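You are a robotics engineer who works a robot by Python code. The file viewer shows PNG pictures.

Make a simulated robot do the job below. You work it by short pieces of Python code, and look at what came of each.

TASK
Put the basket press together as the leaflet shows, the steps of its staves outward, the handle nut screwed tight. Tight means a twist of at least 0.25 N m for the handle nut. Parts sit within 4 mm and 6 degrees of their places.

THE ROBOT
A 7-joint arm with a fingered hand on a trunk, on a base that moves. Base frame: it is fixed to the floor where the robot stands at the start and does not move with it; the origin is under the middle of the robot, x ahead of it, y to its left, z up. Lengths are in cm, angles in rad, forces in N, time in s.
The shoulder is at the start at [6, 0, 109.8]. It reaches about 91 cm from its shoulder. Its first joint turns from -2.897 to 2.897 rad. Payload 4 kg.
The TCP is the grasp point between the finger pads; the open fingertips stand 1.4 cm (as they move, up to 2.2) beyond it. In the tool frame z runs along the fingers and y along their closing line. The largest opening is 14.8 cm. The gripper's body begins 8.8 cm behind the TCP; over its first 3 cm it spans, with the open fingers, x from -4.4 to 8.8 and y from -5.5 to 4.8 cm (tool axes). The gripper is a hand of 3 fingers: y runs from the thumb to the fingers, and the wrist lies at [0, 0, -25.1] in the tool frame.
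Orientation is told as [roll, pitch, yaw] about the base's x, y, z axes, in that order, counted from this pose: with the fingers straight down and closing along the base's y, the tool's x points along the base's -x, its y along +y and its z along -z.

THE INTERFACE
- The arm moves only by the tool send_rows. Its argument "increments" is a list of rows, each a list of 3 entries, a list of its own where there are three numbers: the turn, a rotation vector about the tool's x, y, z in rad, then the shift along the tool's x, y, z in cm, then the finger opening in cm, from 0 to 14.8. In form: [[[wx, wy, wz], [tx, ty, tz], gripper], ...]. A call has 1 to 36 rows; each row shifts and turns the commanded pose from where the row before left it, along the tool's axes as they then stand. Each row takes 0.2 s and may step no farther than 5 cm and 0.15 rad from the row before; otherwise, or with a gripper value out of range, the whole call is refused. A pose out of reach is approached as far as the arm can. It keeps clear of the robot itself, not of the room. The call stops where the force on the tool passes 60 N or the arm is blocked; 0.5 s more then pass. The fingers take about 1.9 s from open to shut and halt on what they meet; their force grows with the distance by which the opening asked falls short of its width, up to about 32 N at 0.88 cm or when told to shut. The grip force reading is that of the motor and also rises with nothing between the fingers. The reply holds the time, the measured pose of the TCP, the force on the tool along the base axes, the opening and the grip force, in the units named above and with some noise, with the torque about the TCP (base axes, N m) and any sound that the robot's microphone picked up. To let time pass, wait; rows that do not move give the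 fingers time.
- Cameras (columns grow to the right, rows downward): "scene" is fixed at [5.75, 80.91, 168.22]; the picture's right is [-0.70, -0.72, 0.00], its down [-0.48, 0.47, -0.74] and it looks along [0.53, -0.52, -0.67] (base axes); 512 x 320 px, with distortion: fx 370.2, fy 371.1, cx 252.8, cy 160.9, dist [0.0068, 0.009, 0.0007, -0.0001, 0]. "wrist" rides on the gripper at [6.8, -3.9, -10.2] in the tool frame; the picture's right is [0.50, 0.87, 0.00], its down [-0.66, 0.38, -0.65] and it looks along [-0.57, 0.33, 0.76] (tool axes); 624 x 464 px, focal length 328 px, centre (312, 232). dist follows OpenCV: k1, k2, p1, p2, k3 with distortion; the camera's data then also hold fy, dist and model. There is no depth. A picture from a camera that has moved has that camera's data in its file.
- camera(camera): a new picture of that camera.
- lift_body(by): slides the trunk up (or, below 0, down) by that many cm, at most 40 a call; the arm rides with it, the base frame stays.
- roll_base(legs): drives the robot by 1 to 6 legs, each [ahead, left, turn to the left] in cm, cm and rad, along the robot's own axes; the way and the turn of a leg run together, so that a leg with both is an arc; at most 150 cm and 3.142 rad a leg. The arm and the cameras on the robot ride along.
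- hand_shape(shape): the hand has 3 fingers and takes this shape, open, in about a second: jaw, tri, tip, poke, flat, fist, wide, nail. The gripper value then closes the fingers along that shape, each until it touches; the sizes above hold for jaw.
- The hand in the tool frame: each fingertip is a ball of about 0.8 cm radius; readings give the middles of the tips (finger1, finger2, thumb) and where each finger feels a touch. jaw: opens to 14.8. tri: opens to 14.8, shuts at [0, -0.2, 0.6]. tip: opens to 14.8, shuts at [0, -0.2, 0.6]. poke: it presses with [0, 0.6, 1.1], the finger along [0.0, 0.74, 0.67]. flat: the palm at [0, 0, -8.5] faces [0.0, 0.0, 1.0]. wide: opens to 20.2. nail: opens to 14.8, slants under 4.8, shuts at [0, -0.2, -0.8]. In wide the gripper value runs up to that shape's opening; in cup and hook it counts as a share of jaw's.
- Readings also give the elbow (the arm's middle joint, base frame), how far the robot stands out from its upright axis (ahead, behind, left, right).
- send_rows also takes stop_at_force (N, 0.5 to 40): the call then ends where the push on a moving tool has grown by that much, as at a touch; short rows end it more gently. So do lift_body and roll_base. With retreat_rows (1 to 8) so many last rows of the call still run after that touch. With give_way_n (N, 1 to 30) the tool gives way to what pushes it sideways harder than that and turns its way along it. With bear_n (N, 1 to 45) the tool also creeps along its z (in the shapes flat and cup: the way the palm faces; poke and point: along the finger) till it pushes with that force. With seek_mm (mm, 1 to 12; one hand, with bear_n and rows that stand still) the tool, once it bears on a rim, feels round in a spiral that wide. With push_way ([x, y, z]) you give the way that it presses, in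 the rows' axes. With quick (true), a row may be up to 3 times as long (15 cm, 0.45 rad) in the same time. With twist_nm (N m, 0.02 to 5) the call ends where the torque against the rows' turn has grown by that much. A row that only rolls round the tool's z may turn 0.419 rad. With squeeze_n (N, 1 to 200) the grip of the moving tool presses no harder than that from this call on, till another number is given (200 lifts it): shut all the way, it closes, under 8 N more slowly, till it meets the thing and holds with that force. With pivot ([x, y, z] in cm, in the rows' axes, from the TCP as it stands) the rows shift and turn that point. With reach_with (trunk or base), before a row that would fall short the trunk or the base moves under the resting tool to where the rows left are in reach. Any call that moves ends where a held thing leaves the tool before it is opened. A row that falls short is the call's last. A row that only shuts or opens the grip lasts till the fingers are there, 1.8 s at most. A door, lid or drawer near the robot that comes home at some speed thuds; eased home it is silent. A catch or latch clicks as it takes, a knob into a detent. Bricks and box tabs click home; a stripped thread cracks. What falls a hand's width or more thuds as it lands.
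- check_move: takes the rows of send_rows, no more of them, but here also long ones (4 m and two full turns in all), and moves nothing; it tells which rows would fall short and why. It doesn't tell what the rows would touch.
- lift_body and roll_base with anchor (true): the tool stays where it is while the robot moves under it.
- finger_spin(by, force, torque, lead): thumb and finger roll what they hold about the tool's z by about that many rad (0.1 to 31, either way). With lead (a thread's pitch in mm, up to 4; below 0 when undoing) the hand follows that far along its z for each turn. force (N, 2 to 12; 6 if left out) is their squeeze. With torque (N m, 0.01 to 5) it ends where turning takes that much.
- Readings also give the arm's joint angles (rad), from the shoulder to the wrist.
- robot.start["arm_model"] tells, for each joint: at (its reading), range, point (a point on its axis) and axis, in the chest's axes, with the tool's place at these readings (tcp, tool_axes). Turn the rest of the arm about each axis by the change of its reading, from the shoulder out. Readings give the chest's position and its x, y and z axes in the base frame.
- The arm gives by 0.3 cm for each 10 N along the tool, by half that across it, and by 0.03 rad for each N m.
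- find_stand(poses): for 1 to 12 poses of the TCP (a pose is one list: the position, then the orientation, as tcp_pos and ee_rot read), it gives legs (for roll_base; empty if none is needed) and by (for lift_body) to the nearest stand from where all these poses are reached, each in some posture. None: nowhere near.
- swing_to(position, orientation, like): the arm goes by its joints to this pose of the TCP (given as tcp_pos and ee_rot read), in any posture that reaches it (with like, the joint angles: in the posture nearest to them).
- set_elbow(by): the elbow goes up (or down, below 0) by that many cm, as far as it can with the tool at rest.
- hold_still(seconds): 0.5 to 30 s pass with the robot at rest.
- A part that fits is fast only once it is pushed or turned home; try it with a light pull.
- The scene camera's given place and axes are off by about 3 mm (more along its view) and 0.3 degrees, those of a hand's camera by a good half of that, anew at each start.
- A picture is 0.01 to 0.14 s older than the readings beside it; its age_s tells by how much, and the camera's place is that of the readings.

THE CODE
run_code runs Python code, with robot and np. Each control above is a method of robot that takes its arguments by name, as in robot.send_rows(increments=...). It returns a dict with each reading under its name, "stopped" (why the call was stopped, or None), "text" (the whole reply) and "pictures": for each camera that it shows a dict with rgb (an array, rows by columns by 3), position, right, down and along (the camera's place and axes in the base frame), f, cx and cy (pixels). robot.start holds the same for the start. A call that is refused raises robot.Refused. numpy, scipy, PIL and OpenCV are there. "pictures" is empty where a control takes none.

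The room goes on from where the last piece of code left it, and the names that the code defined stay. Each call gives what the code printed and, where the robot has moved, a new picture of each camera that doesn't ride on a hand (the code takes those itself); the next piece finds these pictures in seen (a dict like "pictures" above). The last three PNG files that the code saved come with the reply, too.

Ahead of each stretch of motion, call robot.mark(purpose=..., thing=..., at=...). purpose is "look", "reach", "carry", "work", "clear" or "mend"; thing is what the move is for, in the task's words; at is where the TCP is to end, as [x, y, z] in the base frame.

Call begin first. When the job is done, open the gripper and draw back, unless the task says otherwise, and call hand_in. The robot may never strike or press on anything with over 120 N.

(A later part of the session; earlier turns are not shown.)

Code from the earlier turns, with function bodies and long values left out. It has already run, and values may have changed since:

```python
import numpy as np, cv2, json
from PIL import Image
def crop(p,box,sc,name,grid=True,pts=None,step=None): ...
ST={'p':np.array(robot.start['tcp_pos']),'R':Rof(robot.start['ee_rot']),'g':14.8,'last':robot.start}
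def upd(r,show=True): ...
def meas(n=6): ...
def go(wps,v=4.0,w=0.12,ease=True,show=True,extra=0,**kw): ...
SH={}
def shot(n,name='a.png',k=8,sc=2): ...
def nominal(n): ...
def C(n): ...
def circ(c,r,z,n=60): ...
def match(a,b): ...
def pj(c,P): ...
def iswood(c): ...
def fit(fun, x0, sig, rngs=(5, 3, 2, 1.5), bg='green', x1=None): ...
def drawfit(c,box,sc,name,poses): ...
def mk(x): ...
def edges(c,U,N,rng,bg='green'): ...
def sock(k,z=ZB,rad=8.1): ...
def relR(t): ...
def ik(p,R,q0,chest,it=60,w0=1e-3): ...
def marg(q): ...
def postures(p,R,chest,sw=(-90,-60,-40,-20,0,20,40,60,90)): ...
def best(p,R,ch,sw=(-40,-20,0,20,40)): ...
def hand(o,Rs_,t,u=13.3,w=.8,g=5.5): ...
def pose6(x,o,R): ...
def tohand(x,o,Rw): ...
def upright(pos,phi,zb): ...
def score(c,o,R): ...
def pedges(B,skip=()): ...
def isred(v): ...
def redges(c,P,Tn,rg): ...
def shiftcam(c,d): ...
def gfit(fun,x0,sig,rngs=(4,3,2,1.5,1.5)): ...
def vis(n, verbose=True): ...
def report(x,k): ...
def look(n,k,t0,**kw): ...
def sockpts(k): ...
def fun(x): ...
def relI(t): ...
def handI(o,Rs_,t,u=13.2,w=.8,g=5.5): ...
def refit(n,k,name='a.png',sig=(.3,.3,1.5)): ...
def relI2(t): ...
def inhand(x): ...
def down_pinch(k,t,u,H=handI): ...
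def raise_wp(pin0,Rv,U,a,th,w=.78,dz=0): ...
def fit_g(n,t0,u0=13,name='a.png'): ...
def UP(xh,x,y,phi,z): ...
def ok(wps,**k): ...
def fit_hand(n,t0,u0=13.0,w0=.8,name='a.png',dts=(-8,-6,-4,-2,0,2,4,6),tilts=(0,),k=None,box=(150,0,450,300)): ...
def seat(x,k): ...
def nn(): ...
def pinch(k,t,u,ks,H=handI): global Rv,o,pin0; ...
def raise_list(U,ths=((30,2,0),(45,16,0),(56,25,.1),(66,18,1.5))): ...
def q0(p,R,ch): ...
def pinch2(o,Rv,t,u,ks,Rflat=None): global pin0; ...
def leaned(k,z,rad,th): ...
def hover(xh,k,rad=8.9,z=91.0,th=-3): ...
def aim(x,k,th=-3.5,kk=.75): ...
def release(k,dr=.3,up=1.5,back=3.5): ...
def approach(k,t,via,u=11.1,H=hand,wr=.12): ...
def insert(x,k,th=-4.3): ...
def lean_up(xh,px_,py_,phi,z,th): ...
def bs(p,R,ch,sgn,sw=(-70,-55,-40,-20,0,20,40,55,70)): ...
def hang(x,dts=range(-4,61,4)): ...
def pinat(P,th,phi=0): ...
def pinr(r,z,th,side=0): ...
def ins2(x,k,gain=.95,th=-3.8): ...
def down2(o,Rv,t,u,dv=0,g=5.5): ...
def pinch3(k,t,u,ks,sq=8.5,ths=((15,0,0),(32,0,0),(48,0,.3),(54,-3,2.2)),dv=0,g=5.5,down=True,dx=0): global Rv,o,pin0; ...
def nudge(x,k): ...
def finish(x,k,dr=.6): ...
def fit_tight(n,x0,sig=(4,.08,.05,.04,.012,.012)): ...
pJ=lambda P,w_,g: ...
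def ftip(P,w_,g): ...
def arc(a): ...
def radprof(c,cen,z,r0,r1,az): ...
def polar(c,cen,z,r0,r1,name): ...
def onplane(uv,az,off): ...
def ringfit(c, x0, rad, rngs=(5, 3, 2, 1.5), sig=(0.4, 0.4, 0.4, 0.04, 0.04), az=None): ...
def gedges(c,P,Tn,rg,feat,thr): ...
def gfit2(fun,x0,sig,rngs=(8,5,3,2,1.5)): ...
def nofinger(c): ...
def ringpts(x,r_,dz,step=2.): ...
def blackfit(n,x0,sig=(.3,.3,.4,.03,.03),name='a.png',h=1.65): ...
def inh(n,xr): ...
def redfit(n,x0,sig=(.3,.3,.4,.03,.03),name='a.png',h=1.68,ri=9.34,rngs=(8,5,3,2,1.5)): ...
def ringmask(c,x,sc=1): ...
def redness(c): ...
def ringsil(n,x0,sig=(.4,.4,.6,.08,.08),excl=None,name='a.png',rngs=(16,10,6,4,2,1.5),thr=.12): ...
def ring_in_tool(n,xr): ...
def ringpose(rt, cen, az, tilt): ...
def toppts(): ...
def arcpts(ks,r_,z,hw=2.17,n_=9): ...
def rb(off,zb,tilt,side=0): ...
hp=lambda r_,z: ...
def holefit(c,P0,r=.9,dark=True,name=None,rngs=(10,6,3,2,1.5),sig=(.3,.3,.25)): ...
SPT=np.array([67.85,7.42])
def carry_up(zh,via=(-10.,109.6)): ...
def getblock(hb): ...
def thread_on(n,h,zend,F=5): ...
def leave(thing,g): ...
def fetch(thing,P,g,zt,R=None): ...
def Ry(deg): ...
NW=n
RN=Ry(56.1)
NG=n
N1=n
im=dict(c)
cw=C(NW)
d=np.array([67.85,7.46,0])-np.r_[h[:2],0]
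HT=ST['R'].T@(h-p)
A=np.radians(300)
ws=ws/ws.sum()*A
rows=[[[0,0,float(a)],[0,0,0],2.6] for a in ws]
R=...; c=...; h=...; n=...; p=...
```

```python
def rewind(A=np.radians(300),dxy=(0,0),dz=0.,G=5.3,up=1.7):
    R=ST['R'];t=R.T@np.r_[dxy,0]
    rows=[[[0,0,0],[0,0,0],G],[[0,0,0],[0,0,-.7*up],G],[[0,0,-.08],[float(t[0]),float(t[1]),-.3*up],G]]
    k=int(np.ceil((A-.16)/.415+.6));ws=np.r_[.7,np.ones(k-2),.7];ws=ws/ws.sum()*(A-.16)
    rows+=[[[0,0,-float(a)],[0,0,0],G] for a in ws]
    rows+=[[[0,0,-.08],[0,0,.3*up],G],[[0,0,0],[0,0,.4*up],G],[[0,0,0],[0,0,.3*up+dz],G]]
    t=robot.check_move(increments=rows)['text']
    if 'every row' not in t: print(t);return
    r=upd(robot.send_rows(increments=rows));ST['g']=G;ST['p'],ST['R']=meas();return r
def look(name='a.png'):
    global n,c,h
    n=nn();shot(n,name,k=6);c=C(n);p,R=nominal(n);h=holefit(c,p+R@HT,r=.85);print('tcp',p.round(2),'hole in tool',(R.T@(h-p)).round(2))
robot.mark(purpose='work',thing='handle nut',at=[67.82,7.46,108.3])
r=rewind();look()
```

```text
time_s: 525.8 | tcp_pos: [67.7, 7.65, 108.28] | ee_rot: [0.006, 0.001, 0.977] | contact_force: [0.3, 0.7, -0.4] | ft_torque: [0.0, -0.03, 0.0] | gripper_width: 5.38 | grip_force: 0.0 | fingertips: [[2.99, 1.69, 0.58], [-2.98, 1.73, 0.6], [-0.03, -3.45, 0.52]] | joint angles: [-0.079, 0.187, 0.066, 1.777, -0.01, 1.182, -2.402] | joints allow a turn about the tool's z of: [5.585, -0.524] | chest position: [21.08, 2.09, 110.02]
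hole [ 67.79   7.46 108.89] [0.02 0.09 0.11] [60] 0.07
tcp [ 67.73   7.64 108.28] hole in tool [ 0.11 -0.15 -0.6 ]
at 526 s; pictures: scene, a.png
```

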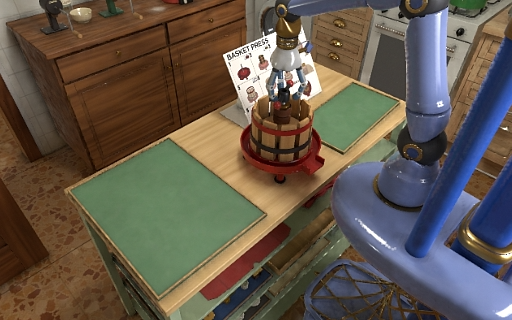

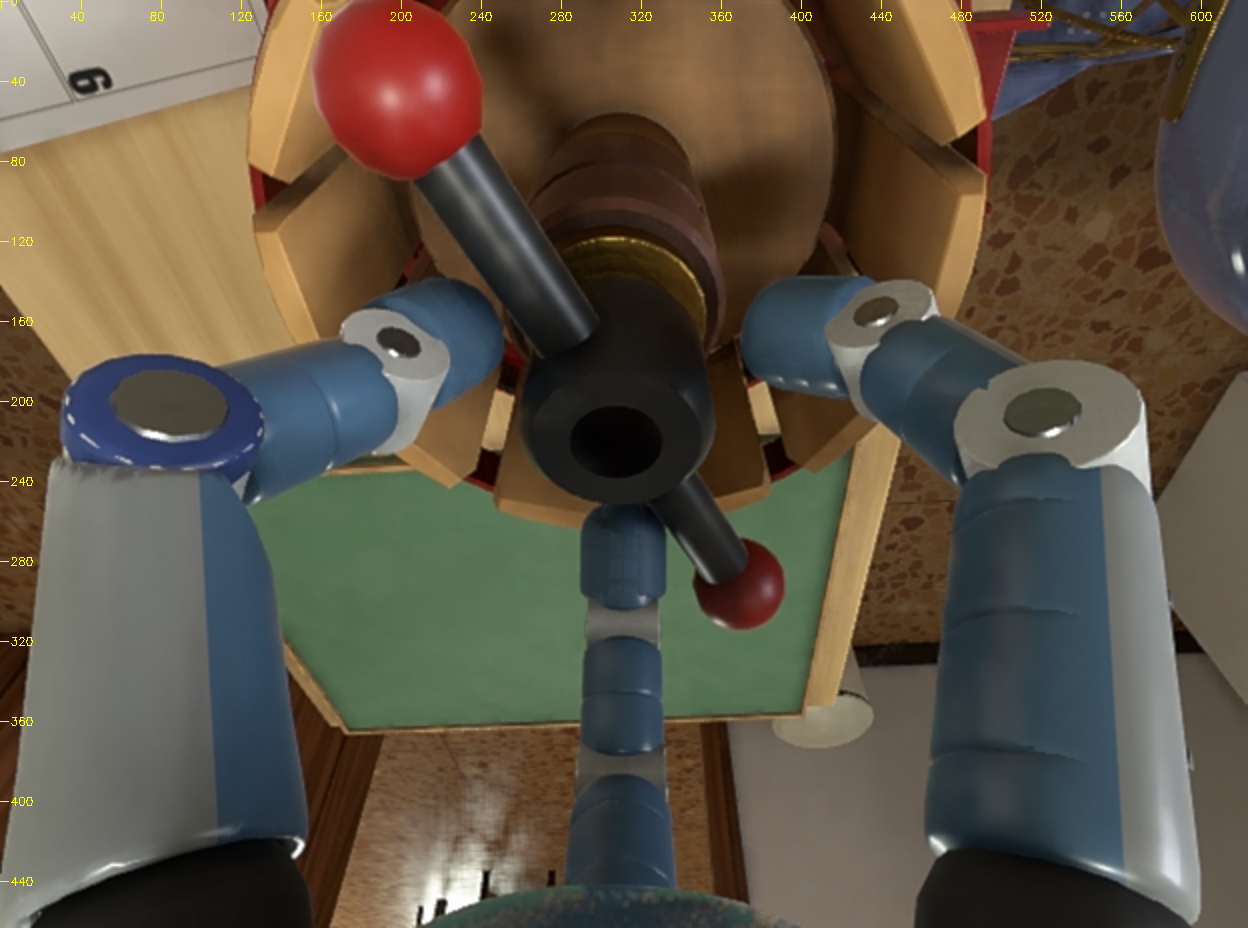

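```python
def stroke(A=np.radians(300),tw=.15,bear=2):
    p,R=nominal(n);o=R.T@(h-p)
    r=upd(robot.send_rows(increments=[[[0,0,0],[float(o[0]-.04),float(o[1]+.02),0],3.9],[[0,0,0],[0,0,0],2.6]],squeeze_n=18));ST['g']=2.6
    if r['stopped']: return r
    k=int(np.ceil(A/.36+1.3));ws=np.r_[.4,.7,np.ones(k-3),.6];ws=ws/ws.sum()*A
    r=upd(robot.send_rows(increments=[[[0,0,float(a)],[0,0,0],2.6] for a in ws],bear_n=bear,twist_nm=tw,pivot=[.04,-.02,0]))
    ST['p'],ST['R']=meas();return r
r=stroke();look()
```

```text
time_s: 527.0 | tcp_pos: [67.84, 7.5, 108.27] | ee_rot: [0.005, 0.0, 0.977] | contact_force: [-0.2, 1.3, -0.8] | ft_torque: [0.0, -0.04, 0.02] | gripper_width: 3.51 | grip_force: 13.0 | fingertips: [[2.12, 1.12, 0.49], [-1.97, 1.1, 0.51], [-0.04, -2.3, 0.53]] | touch: [[1.68, 0.98, 0.52], [-1.55, 0.9, 0.51], [0.15, -1.74, 0.51]] | joint angles: [-0.075, 0.187, 0.065, 1.775, -0.01, 1.183, -2.405] | joints allow a turn about the tool's z of: [5.585, -0.524] | chest position: [21.09, 2.1, 110.02]
time_s: 530.7 | tcp_pos: [67.8, 7.41, 108.01] | ee_rot: [-0.001, -0.002, 2.022] | contact_force: [0.6, -0.2, 0.6] | ft_torque: [0.01, -0.03, 0.02] | gripper_width: 3.57 | grip_force: 12.8 | fingertips: [[2.12, 1.12, 0.49], [-2.02, 0.94, 0.47], [0.03, -2.32, 0.37]] | touch: [[1.73, 0.99, 0.49], [-1.56, 0.84, 0.48], [-0.04, -1.72, 0.45]] | joint angles: [-0.508, 0.202, -0.431, 1.787, 0.093, 1.171, 2.74] | joints allow a turn about the tool's z of: [0.349, -5.934] | chest position: [21.08, 2.09, 110.02]
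hole [ 67.8    7.47 108.52] [0.07 0.05 0.11] [60] 0.04
tcp [ 67.81   7.5  107.92] hole in tool [ 0.02  0.02 -0.6 ]
at 531 s; pictures: scene, a.png
```

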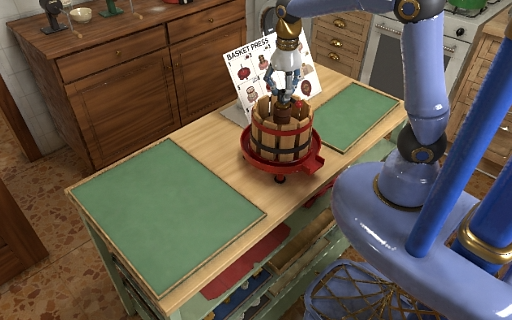

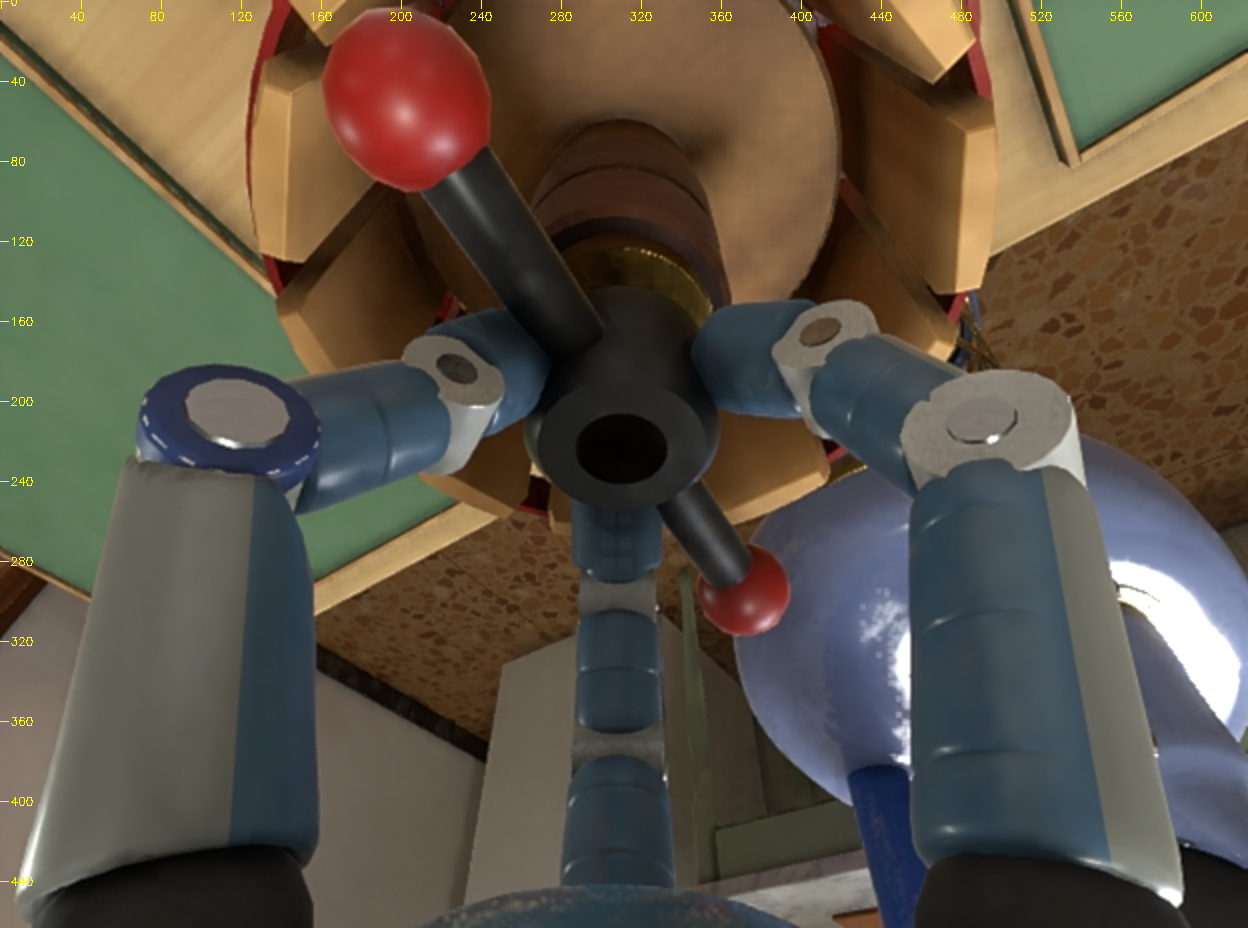

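```python
print(list(SH)[-12:],NW,N1)
names=[NW]+[k for k in list(SH)[-6:] if k.startswith('W')]
ims=[]
for k in names:
    cc=C(k);im=dict(cc);im['rgb']=np.clip((cc['rgb']/255.)**.55*330,0,255).astype(np.uint8)
    u=pj(cc,np.array([[67.83,7.47,104.4]]))[0].astype(int)
    crop(im,(u[0]-65,u[1]-65,u[0]+65,u[1]+15),4,'t.png',pts=pj(cc,np.r_[circ([67.83,7.47],2.18,104.4,48)]),step=10)
    ims.append(np.array(Image.open('t.png')));print(k,nominal(k)[0].round(2),cc['position'].round(2))
while len(ims)%2: ims.append(ims[0]*0)
Image.fromarray(np.vstack([np.hstack(ims[i:i+2]) for i in range(0,len(ims),2)])).save('a.png')
```

```text
['W128', 'W129', 'Sn', 'W130', 'W131', 'W132', 'W133', 'W134', 'W135', 'W136', 'W137', 'W138'] W130 W134
W130 [ 67.95   7.03 104.33] [ 73.11  12.96 114.42]
W133 [65.03 48.38 85.4 ] [64.41 40.59 95.52]
W134 [ 67.86   7.3  109.51] [ 67.23  -0.59 119.55]
W135 [ 67.74   7.54 108.74] [ 67.04  -0.33 118.79]
W136 [ 67.8    7.52 108.32] [ 74.25   2.94 118.37]
W137 [ 67.73   7.64 108.28] [ 67.11  -0.22 118.36]
W138 [ 67.81   7.5  107.92] [ 74.25   2.97 117.99]
at 531 s; pictures: t.png, a.png
```

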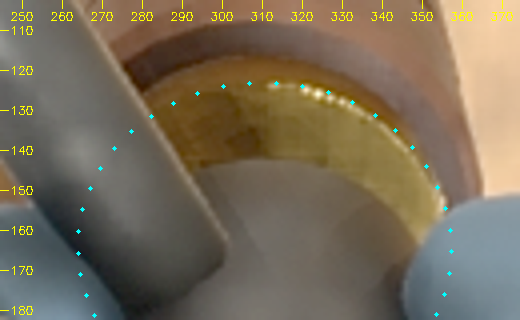

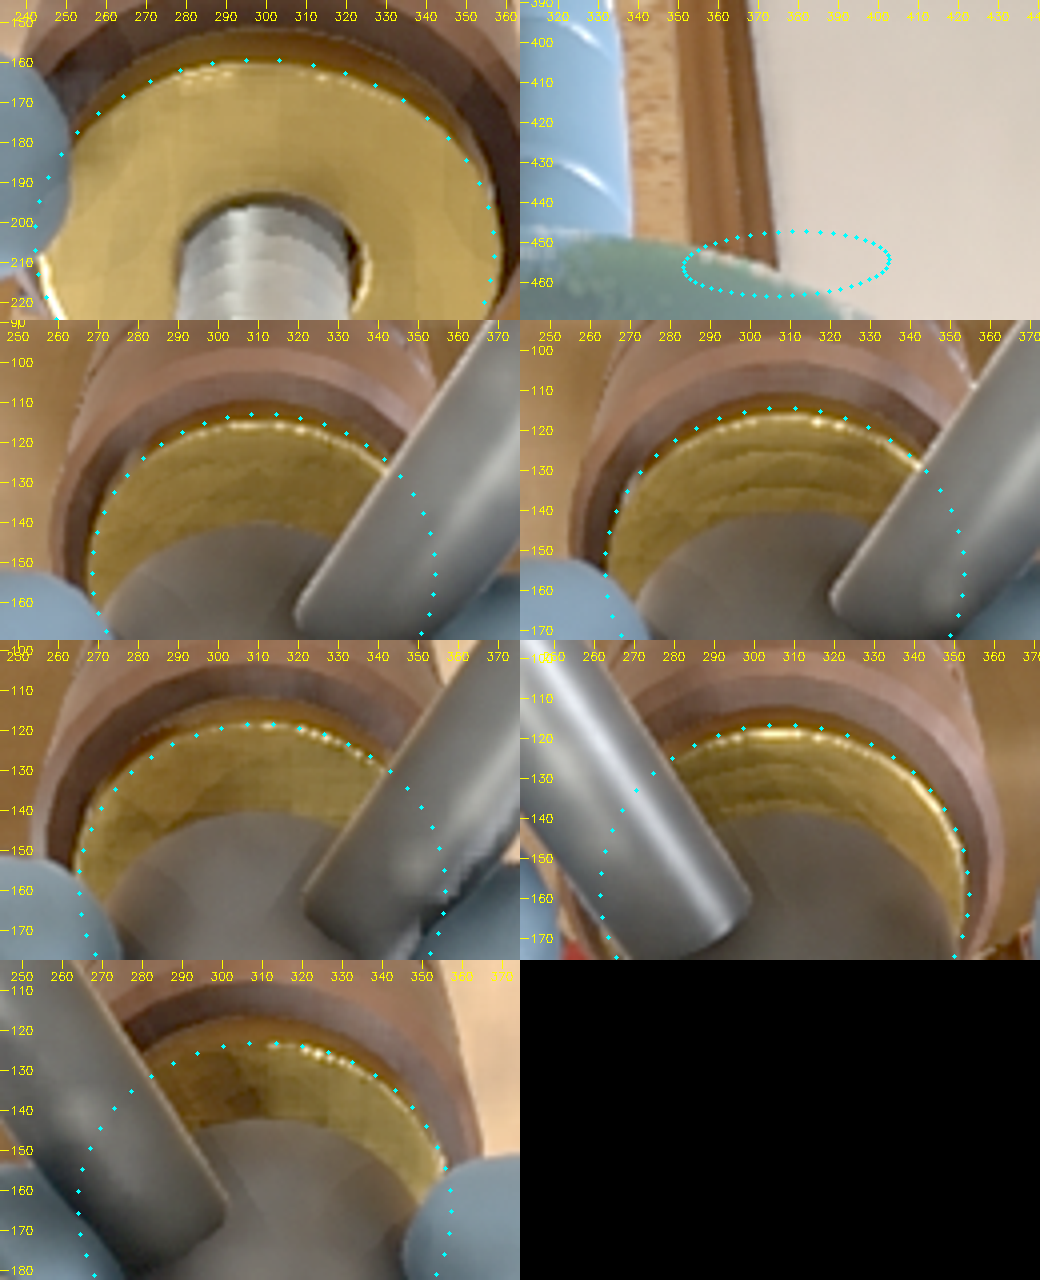

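```python
robot.mark(purpose='work',thing='handle nut',at=[67.82,7.46,107.6])
r=rewind(dxy=(.05,-.08));look(None)
if not r['stopped'] and np.linalg.norm((h-nominal(n)[0])[:2])<.35:
    r=stroke();look()
```

```text
time_s: 535.7 | tcp_pos: [67.82, 7.31, 107.77] | ee_rot: [0.003, 0.004, 0.976] | contact_force: [-0.8, 0.0, 0.2] | ft_torque: [0.05, 0.03, 0.0] | gripper_width: 5.29 | grip_force: 0.0 | fingertips: [[2.94, 1.74, 0.59], [-2.99, 1.65, 0.64], [0.02, -3.4, 0.6]] | joint angles: [-0.03, 0.192, 0.117, 1.787, -0.026, 1.168, -2.393] | joints allow a turn about the tool's z of: [5.585, -0.524] | chest position: [21.09, 2.09, 110.02]
hole [ 67.85   7.42 108.57] [0.02 0.09 0.11] [60] 0.05
tcp [ 67.87   7.32 107.83] hole in tool [-0.07  0.08 -0.74]
time_s: 536.9 | tcp_pos: [67.82, 7.4, 107.79] | ee_rot: [0.003, 0.002, 0.974] | contact_force: [-2.7, -2.3, 0.1] | ft_torque: [0.05, 0.0, -0.02] | gripper_width: 3.55 | grip_force: 17.6 | fingertips: [[2.13, 1.08, 0.5], [-2.11, 1.22, 0.52], [0.07, -2.32, 0.46]] | touch: [[1.57, 0.94, 0.43], [-1.6, 0.97, 0.54], [-0.15, -1.98, 0.36]] | joint angles: [-0.031, 0.192, 0.117, 1.789, -0.026, 1.164, -2.388] | joints allow a turn about the tool's z of: [5.585, -0.698] | chest position: [21.09, 2.07, 110.02]
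time_s: 540.5 | tcp_pos: [67.7, 7.39, 107.32] | ee_rot: [-0.004, -0.002, 2.019] | contact_force: [2.7, -1.5, 2.3] | ft_torque: [-0.01, 0.02, 0.01] | gripper_width: 3.56 | grip_force: 17.7 | fingertips: [[1.98, 1.12, 0.45], [-2.11, 1.22, 0.52], [0.0, -2.17, 0.49]] | touch: [[1.59, 0.91, 0.4], [-1.62, 1.03, 0.56], [-0.06, -1.74, 0.43]] | joint angles: [-0.475, 0.204, -0.394, 1.805, 0.087, 1.147, 2.745] | joints allow a turn about the tool's z of: [0.349, -5.934] | chest position: [21.09, 2.07, 110.03]
hole [ 67.7    7.5  108.17] [0.07 0.05 0.11] [60] 0.15
tcp [ 67.77   7.44 107.29] hole in tool [-0.08  0.04 -0.89]
at 540 s; pictures: scene, a.png
```

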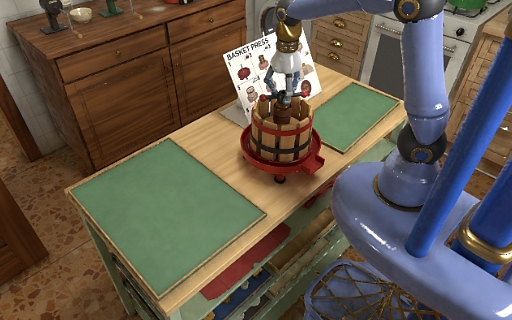

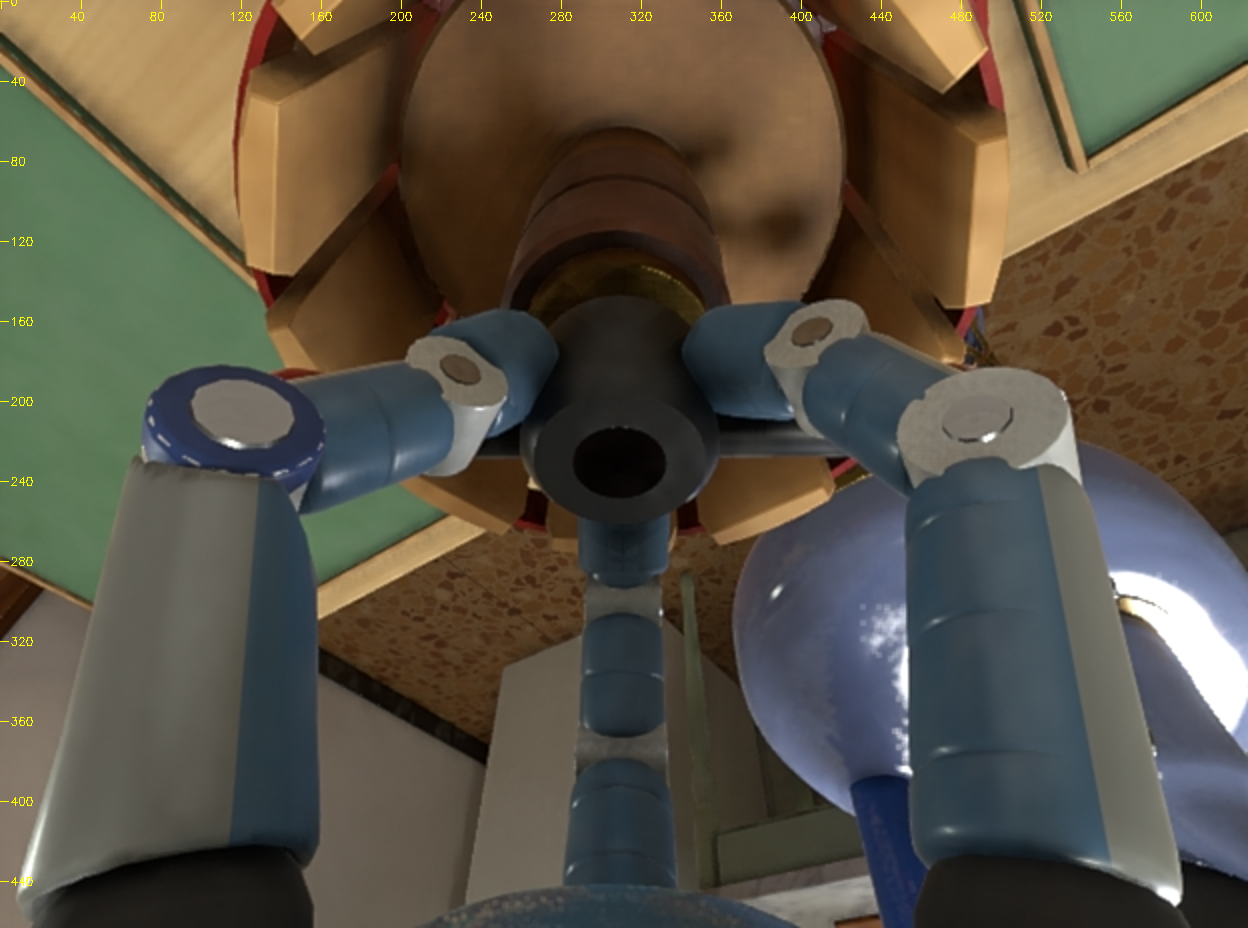

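```python
robot.mark(purpose='work',thing='handle nut',at=[67.82,7.46,107.25])
r=rewind(dxy=(.1,.05),up=2.0,dz=-.3);look(None)
if not r['stopped'] and np.linalg.norm((h-nominal(n)[0])[:2])<.35:
    r=stroke(tw=.12,bear=1.5);look()
```

```text
time_s: 545.4 | tcp_pos: [67.88, 7.58, 107.68] | ee_rot: [0.003, -0.003, 0.972] | contact_force: [0.2, 0.3, 0.6] | ft_torque: [0.0, 0.0, -0.01] | gripper_width: 5.23 | grip_force: 0.0 | fingertips: [[3.01, 1.71, 0.63], [-3.0, 1.8, 0.5], [0.06, -3.38, 0.7]] | joint angles: [0.0, 0.197, 0.154, 1.792, -0.028, 1.155, -2.381] | joints allow a turn about the tool's z of: [5.585, -0.698] | chest position: [21.08, 2.09, 110.02]
hole [ 67.82   7.52 108.29] [0.02 0.09 0.11] [60] 0.13
tcp [ 67.94   7.63 107.55] hole in tool [ 0.16  0.04 -0.74]
time_s: 546.7 | tcp_pos: [67.85, 7.57, 107.48] | ee_rot: [0.003, -0.003, 0.972] | contact_force: [0.4, 0.3, -0.6] | ft_torque: [0.02, -0.01, 0.04] | gripper_width: 3.64 | grip_force: 18.0 | fingertips: [[1.99, 1.18, 0.48], [-1.88, 1.17, 0.38], [-0.05, -2.47, 0.52]] | touch: [[1.67, 0.94, 0.45], [-1.49, 0.91, 0.45], [0.09, -1.86, 0.52]] | joint angles: [0.002, 0.195, 0.152, 1.796, -0.028, 1.152, -2.382] | joints allow a turn about the tool's z of: [5.585, -0.698] | chest position: [21.09, 2.09, 110.02]
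time_s: 550.4 | tcp_pos: [67.62, 7.49, 107.0] | ee_rot: [-0.005, -0.004, 2.015] | contact_force: [-0.6, -0.5, 1.8] | ft_torque: [-0.02, 0.02, 0.06] | gripper_width: 3.64 | grip_force: 17.6 | fingertips: [[1.99, 1.18, 0.48], [-1.93, 1.14, 0.43], [-0.05, -2.47, 0.52]] | touch: [[1.66, 0.88, 0.39], [-1.49, 0.95, 0.43], [0.12, -1.86, 0.35]] | joint angles: [-0.459, 0.204, -0.375, 1.812, 0.087, 1.138, 2.752] | joints allow a turn about the tool's z of: [0.349, -5.934] | chest position: [21.08, 2.08, 110.02]
hole [ 67.7    7.42 107.78] [0.07 0.05 0.11] [60] 0.12
tcp [ 67.69   7.46 106.97] hole in tool [ 0.04 -0.   -0.81]
at 550 s; pictures: scene, a.png
```

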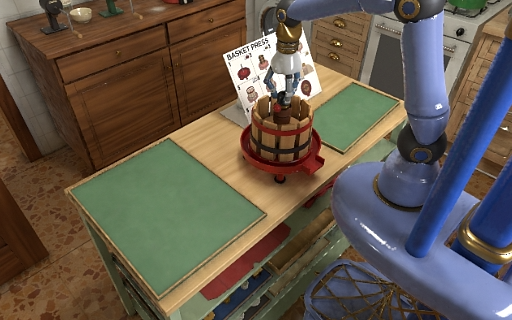

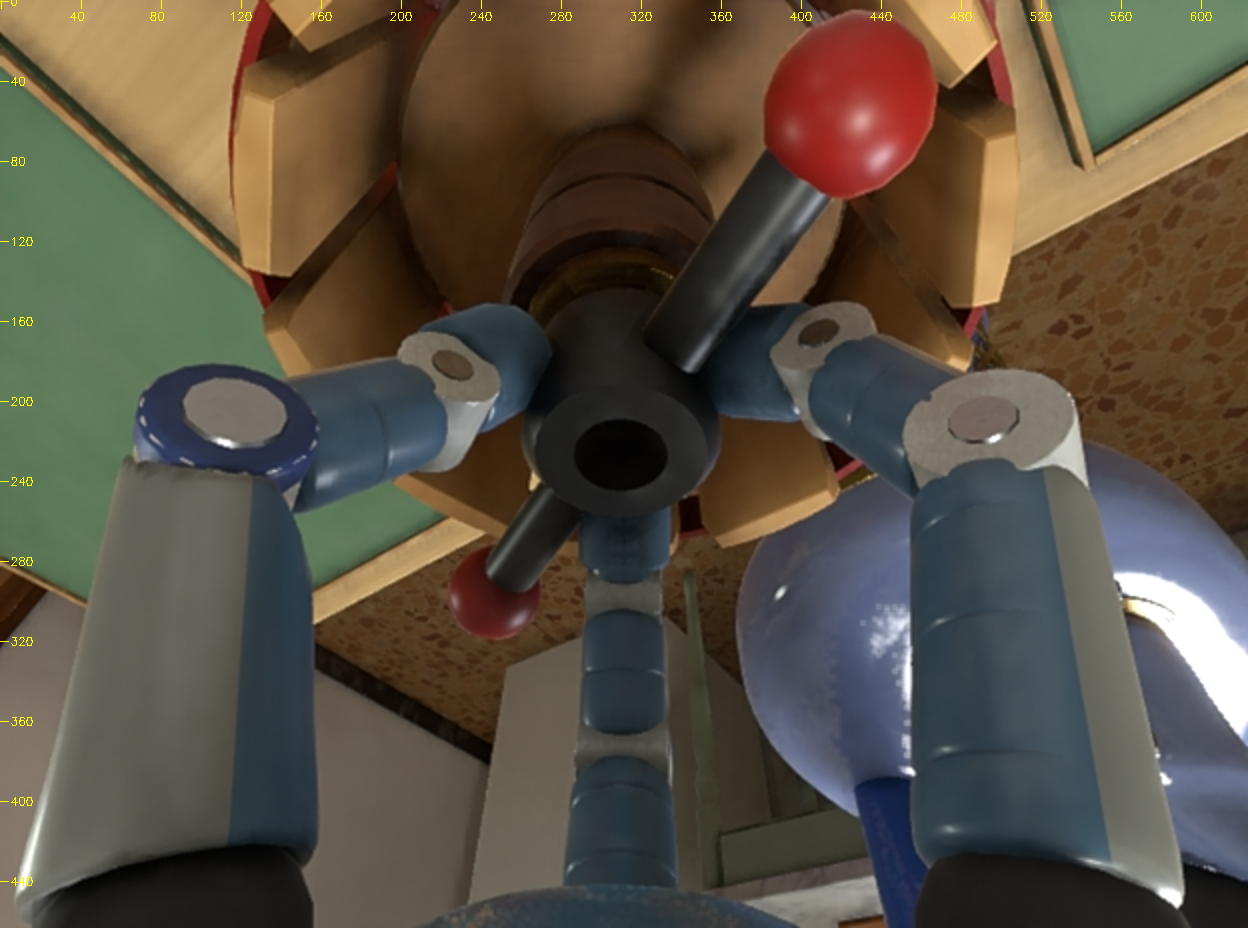

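```python
robot.mark(purpose='work',thing='handle nut',at=[67.8,7.46,106.9])
r=rewind(dxy=(.05,0),up=1.95,dz=-.22);look(None)
def close_on():
    p,R=nominal(n);o=R.T@(h-p)
    r=upd(robot.send_rows(increments=[[[0,0,0],[float(o[0]-.04),float(o[1]+.02),0],3.9],[[0,0,0],[0,0,0],2.6]],squeeze_n=18));ST['g']=2.6;return r
def turn(ws,tw,bear=1.5):
    kw=dict(bear_n=bear) if bear else {}
    r=upd(robot.send_rows(increments=[[[0,0,float(a)],[0,0,0],2.6] for a in ws],twist_nm=tw,pivot=[.04,-.02,0],**kw));ST['p'],ST['R']=meas();return r
if not r['stopped'] and np.linalg.norm((h-nominal(n)[0])[:2])<.35:
    r=close_on()
    if not r['stopped']:
        r=turn([.15,.28,.35,.35,.35,.3,.2,.12]+[.08]*28,.15);look()
```

```text
time_s: 555.4 | tcp_pos: [67.77, 7.58, 107.21] | ee_rot: [-0.001, 0.002, 0.973] | contact_force: [-0.3, 0.6, 0.4] | ft_torque: [0.02, 0.01, 0.01] | gripper_width: 5.42 | grip_force: 0.1 | fingertips: [[3.07, 1.71, 0.57], [-2.97, 1.62, 0.66], [0.04, -3.43, 0.52]] | joint angles: [0.014, 0.199, 0.171, 1.799, -0.04, 1.147, -2.372] | joints allow a turn about the tool's z of: [5.585, -0.698] | chest position: [21.09, 2.09, 110.03]
hole [ 67.84   7.47 107.81] [0.02 0.09 0.11] [60] 0.11
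tcp [ 67.91   7.54 107.11] hole in tool [ 0.1   0.01 -0.7 ]
time_s: 556.8 | tcp_pos: [67.86, 7.63, 107.13] | ee_rot: [-0.004, 0.001, 0.97] | contact_force: [1.2, -0.2, -0.1] | ft_torque: [0.01, -0.06, -0.05] | gripper_width: 3.86 | grip_force: 17.8 | fingertips: [[1.95, 1.24, 0.39], [-2.04, 1.01, 0.46], [0.05, -2.44, 0.37]] | touch: [[1.71, 0.91, 0.42], [-1.41, 0.97, 0.37], [0.1, -1.91, 0.39]] | joint angles: [0.014, 0.195, 0.171, 1.806, -0.04, 1.143, -2.368] | joints allow a turn about the tool's z of: [5.585, -0.698] | chest position: [21.11, 2.1, 110.02]
time_s: 564.5 | tcp_pos: [67.6, 7.46, 106.87] | ee_rot: [0.002, -0.004, 2.919] | contact_force: [-0.2, -0.6, 1.3] | ft_torque: [0.02, 0.01, 0.04] | gripper_width: 3.67 | grip_force: 17.7 | fingertips: [[2.09, 1.22, 0.51], [-1.82, 1.03, 0.4], [-0.08, -2.28, 0.37]] | touch: [[1.77, 0.89, 0.48], [-1.34, 0.97, 0.36], [0.18, -1.88, 0.52]] | joint angles: [-0.361, 0.201, -0.264, 1.812, 0.059, 1.14, 1.873] | joints allow a turn about the tool's z of: [1.222, -5.061] | chest position: [21.08, 2.09, 110.02]
hole [ 67.75   7.37 107.56] [0.08 0.03 0.11] [60] 0.09
tcp [ 67.66   7.41 106.9 ] hole in tool [ 0.1   0.02 -0.66]
at 565 s; pictures: scene, a.png
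```

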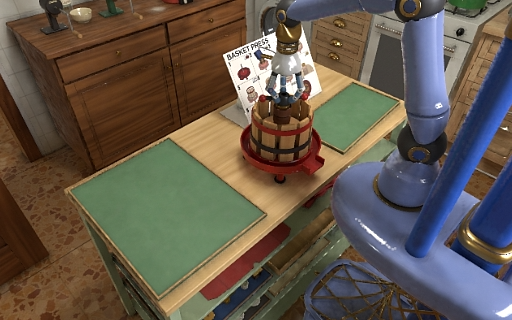

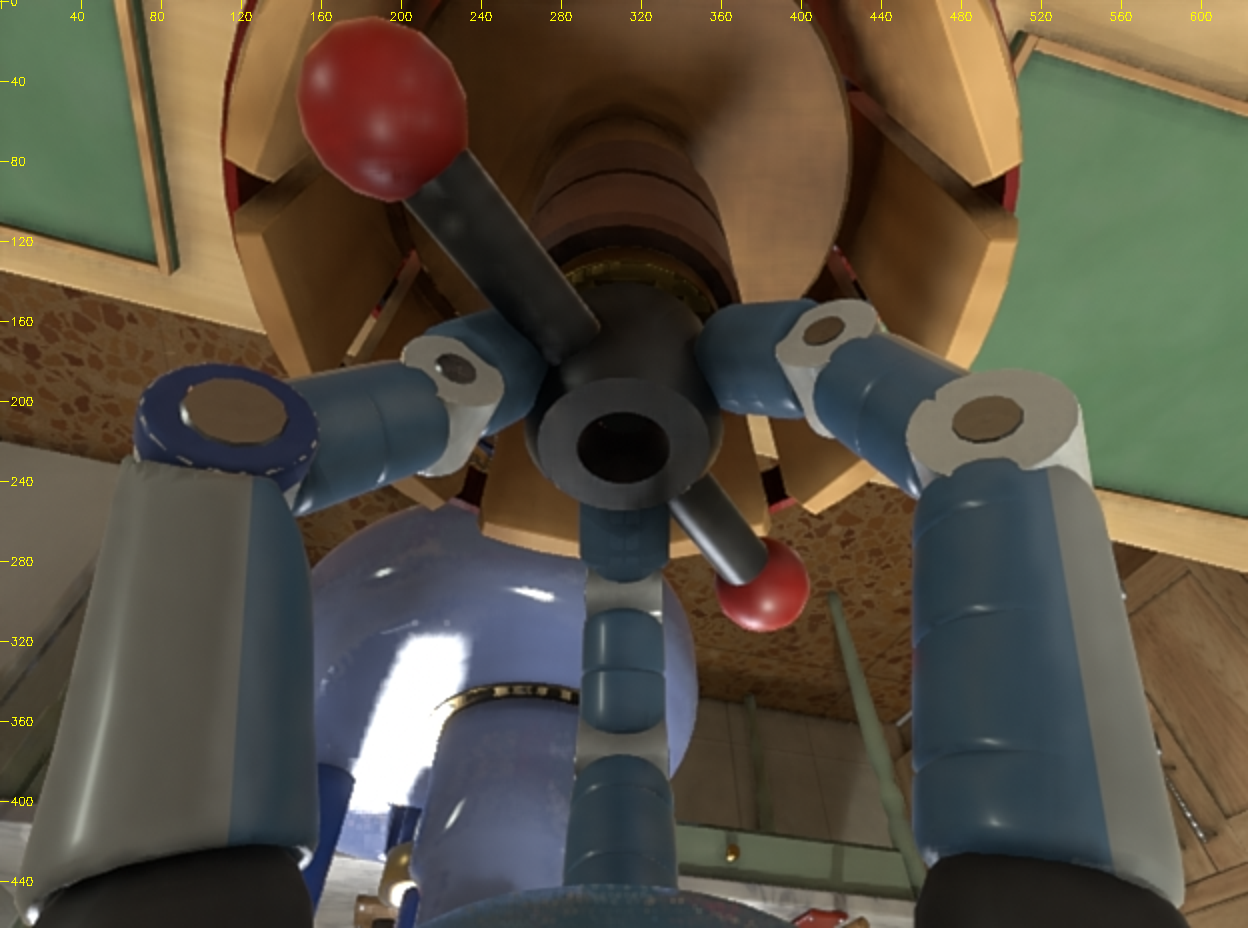

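```python
r=turn([.06]*15,.25);look()
```

```text
time_s: 567.3 | tcp_pos: [67.7, 7.53, 106.82] | ee_rot: [-0.002, -0.001, 2.406] | contact_force: [-0.1, -0.5, 0.5] | ft_torque: [0.0, 0.03, 0.21] | gripper_width: 3.68 | grip_force: 17.7 | fingertips: [[2.32, 1.1, 0.53], [-1.62, 1.15, 0.42], [-0.08, -2.28, 0.37]] | touch: [[1.9, 0.75, 0.48], [-1.35, 0.87, 0.37], [0.24, -1.97, 0.43]] | joint angles: [-0.414, 0.201, -0.316, 1.817, 0.07, 1.136, 2.379] | joints allow a turn about the tool's z of: [0.698, -5.585] | chest position: [21.08, 2.08, 110.02] | stopped in row 10: the torque grew by the amount asked; the commanded pose is now the measured one
STOPPED stopped in row 10: the torque grew by the amount asked; the commanded pose is now the measured one
hole [ 67.83   7.4  107.52] [0.09 0.02 0.11] [59] 0.13
tcp [ 67.67   7.54 106.86] hole in tool [ 0.21 -0.   -0.65]
at 567 s; pictures: scene, a.png
```

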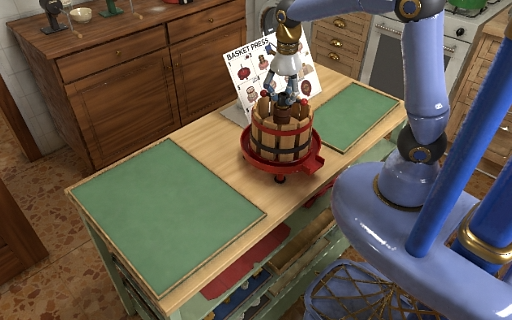

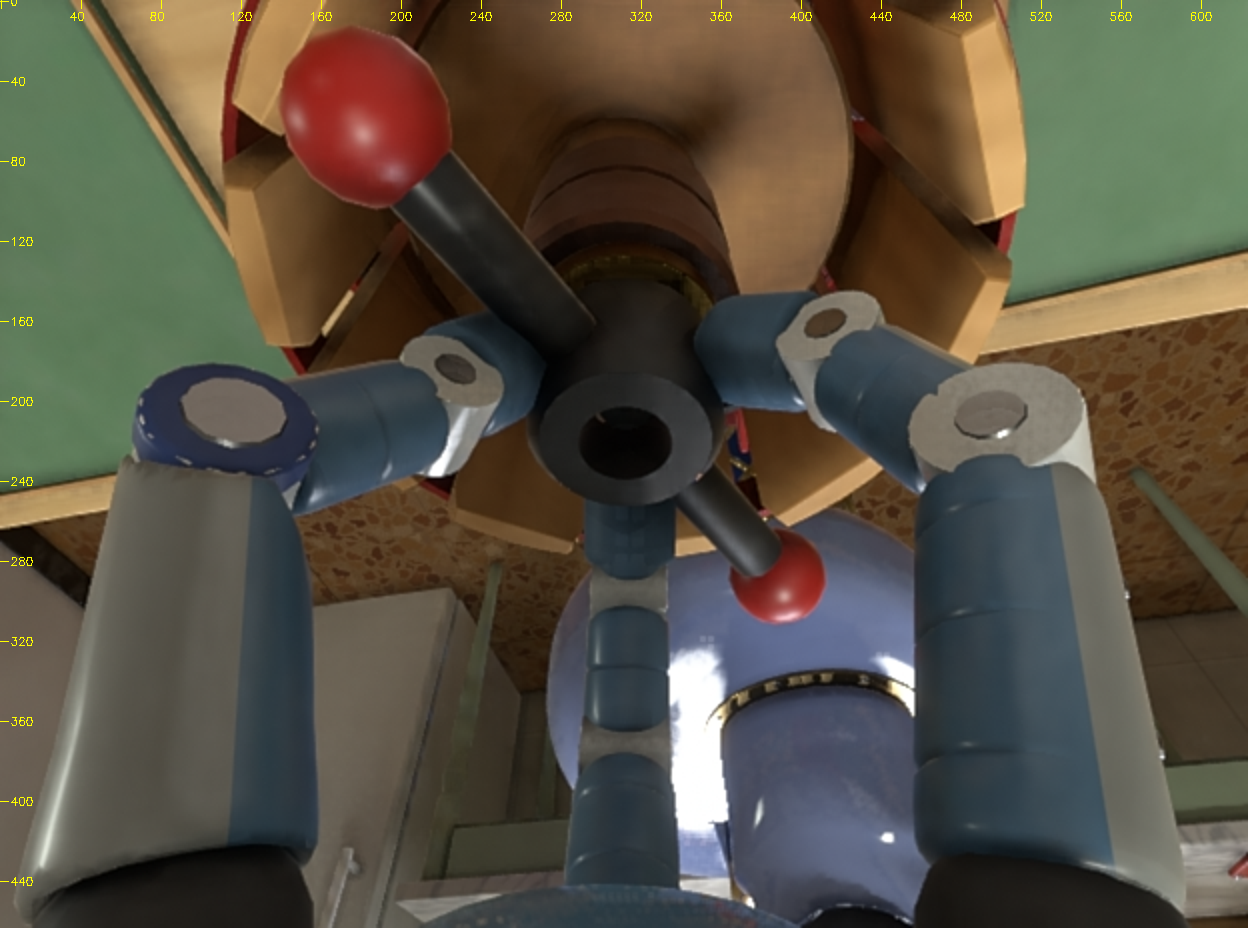

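```python
r=turn([.03]*14,.24,bear=None);look()
```

```text
time_s: 569.5 | tcp_pos: [67.66, 7.57, 106.82] | ee_rot: [-0.008, -0.001, 2.294] | contact_force: [-0.3, 0.2, -0.2] | ft_torque: [0.05, -0.02, 0.38] | gripper_width: 3.69 | grip_force: 18.2 | fingertips: [[2.25, 1.2, 0.38], [-1.55, 1.21, 0.41], [-0.08, -2.28, 0.37]] | touch: [[1.9, 0.82, 0.49], [-1.28, 0.82, 0.36], [0.32, -2.0, 0.49]] | joint angles: [-0.422, 0.195, -0.328, 1.822, 0.075, 1.131, 2.485] | joints allow a turn about the tool's z of: [0.524, -5.585] | chest position: [21.08, 2.08, 110.03] | stopped in row 5: the torque grew by the amount asked; the commanded pose is now the measured one
STOPPED stopped in row 5: the torque grew by the amount asked; the commanded pose is now the measured one
hole [ 67.82   7.4  107.46] [0.08 0.03 0.11] [60] 0.14
tcp [ 67.62   7.57 106.8 ] hole in tool [ 0.26 -0.04 -0.65]
at 569 s; pictures: scene, a.png
```

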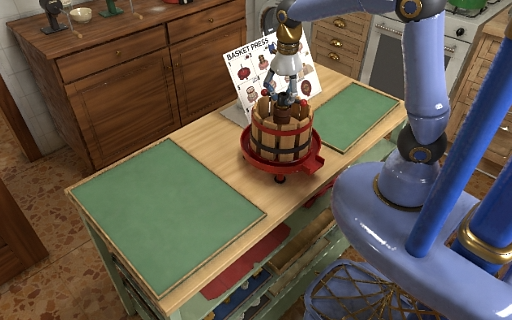

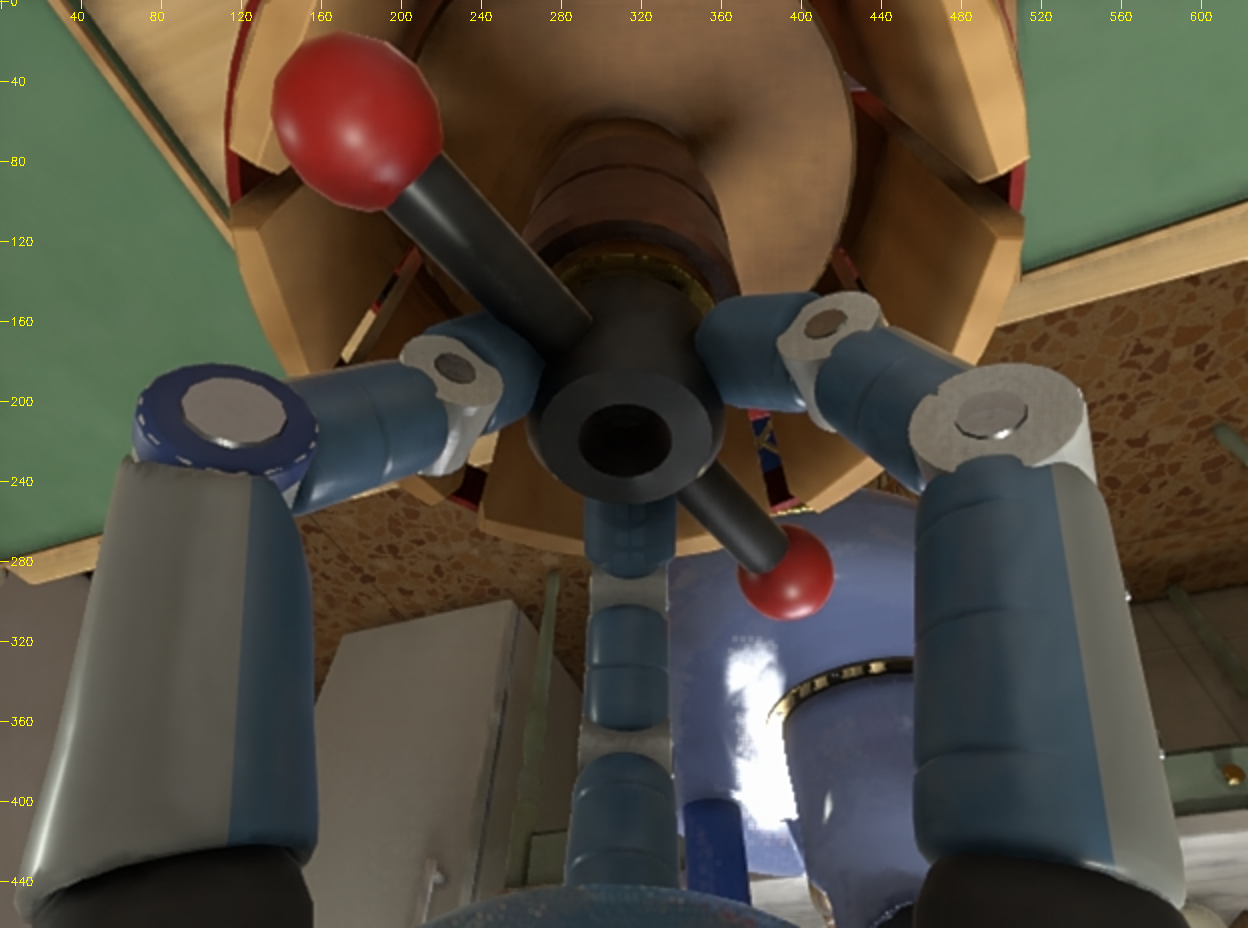

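```python
T=[]
for i in range(10):
    r=robot.camera(camera='wrist')
    if 'ft_torque' in r: T.append(r['ft_torque'])
print(np.mean(T,0) if T else r['text'])
P=toppts()
for k,f in ((N1,'a.png'),('W138','b.png'),(n,'c.png')):
    cc=C(k);crop(cc,(80,0,540,300),2.6,f,pts=pj(cc,P),step=40)
```

```text
taken
at 569 s; pictures: a.png, b.png, c.png
```

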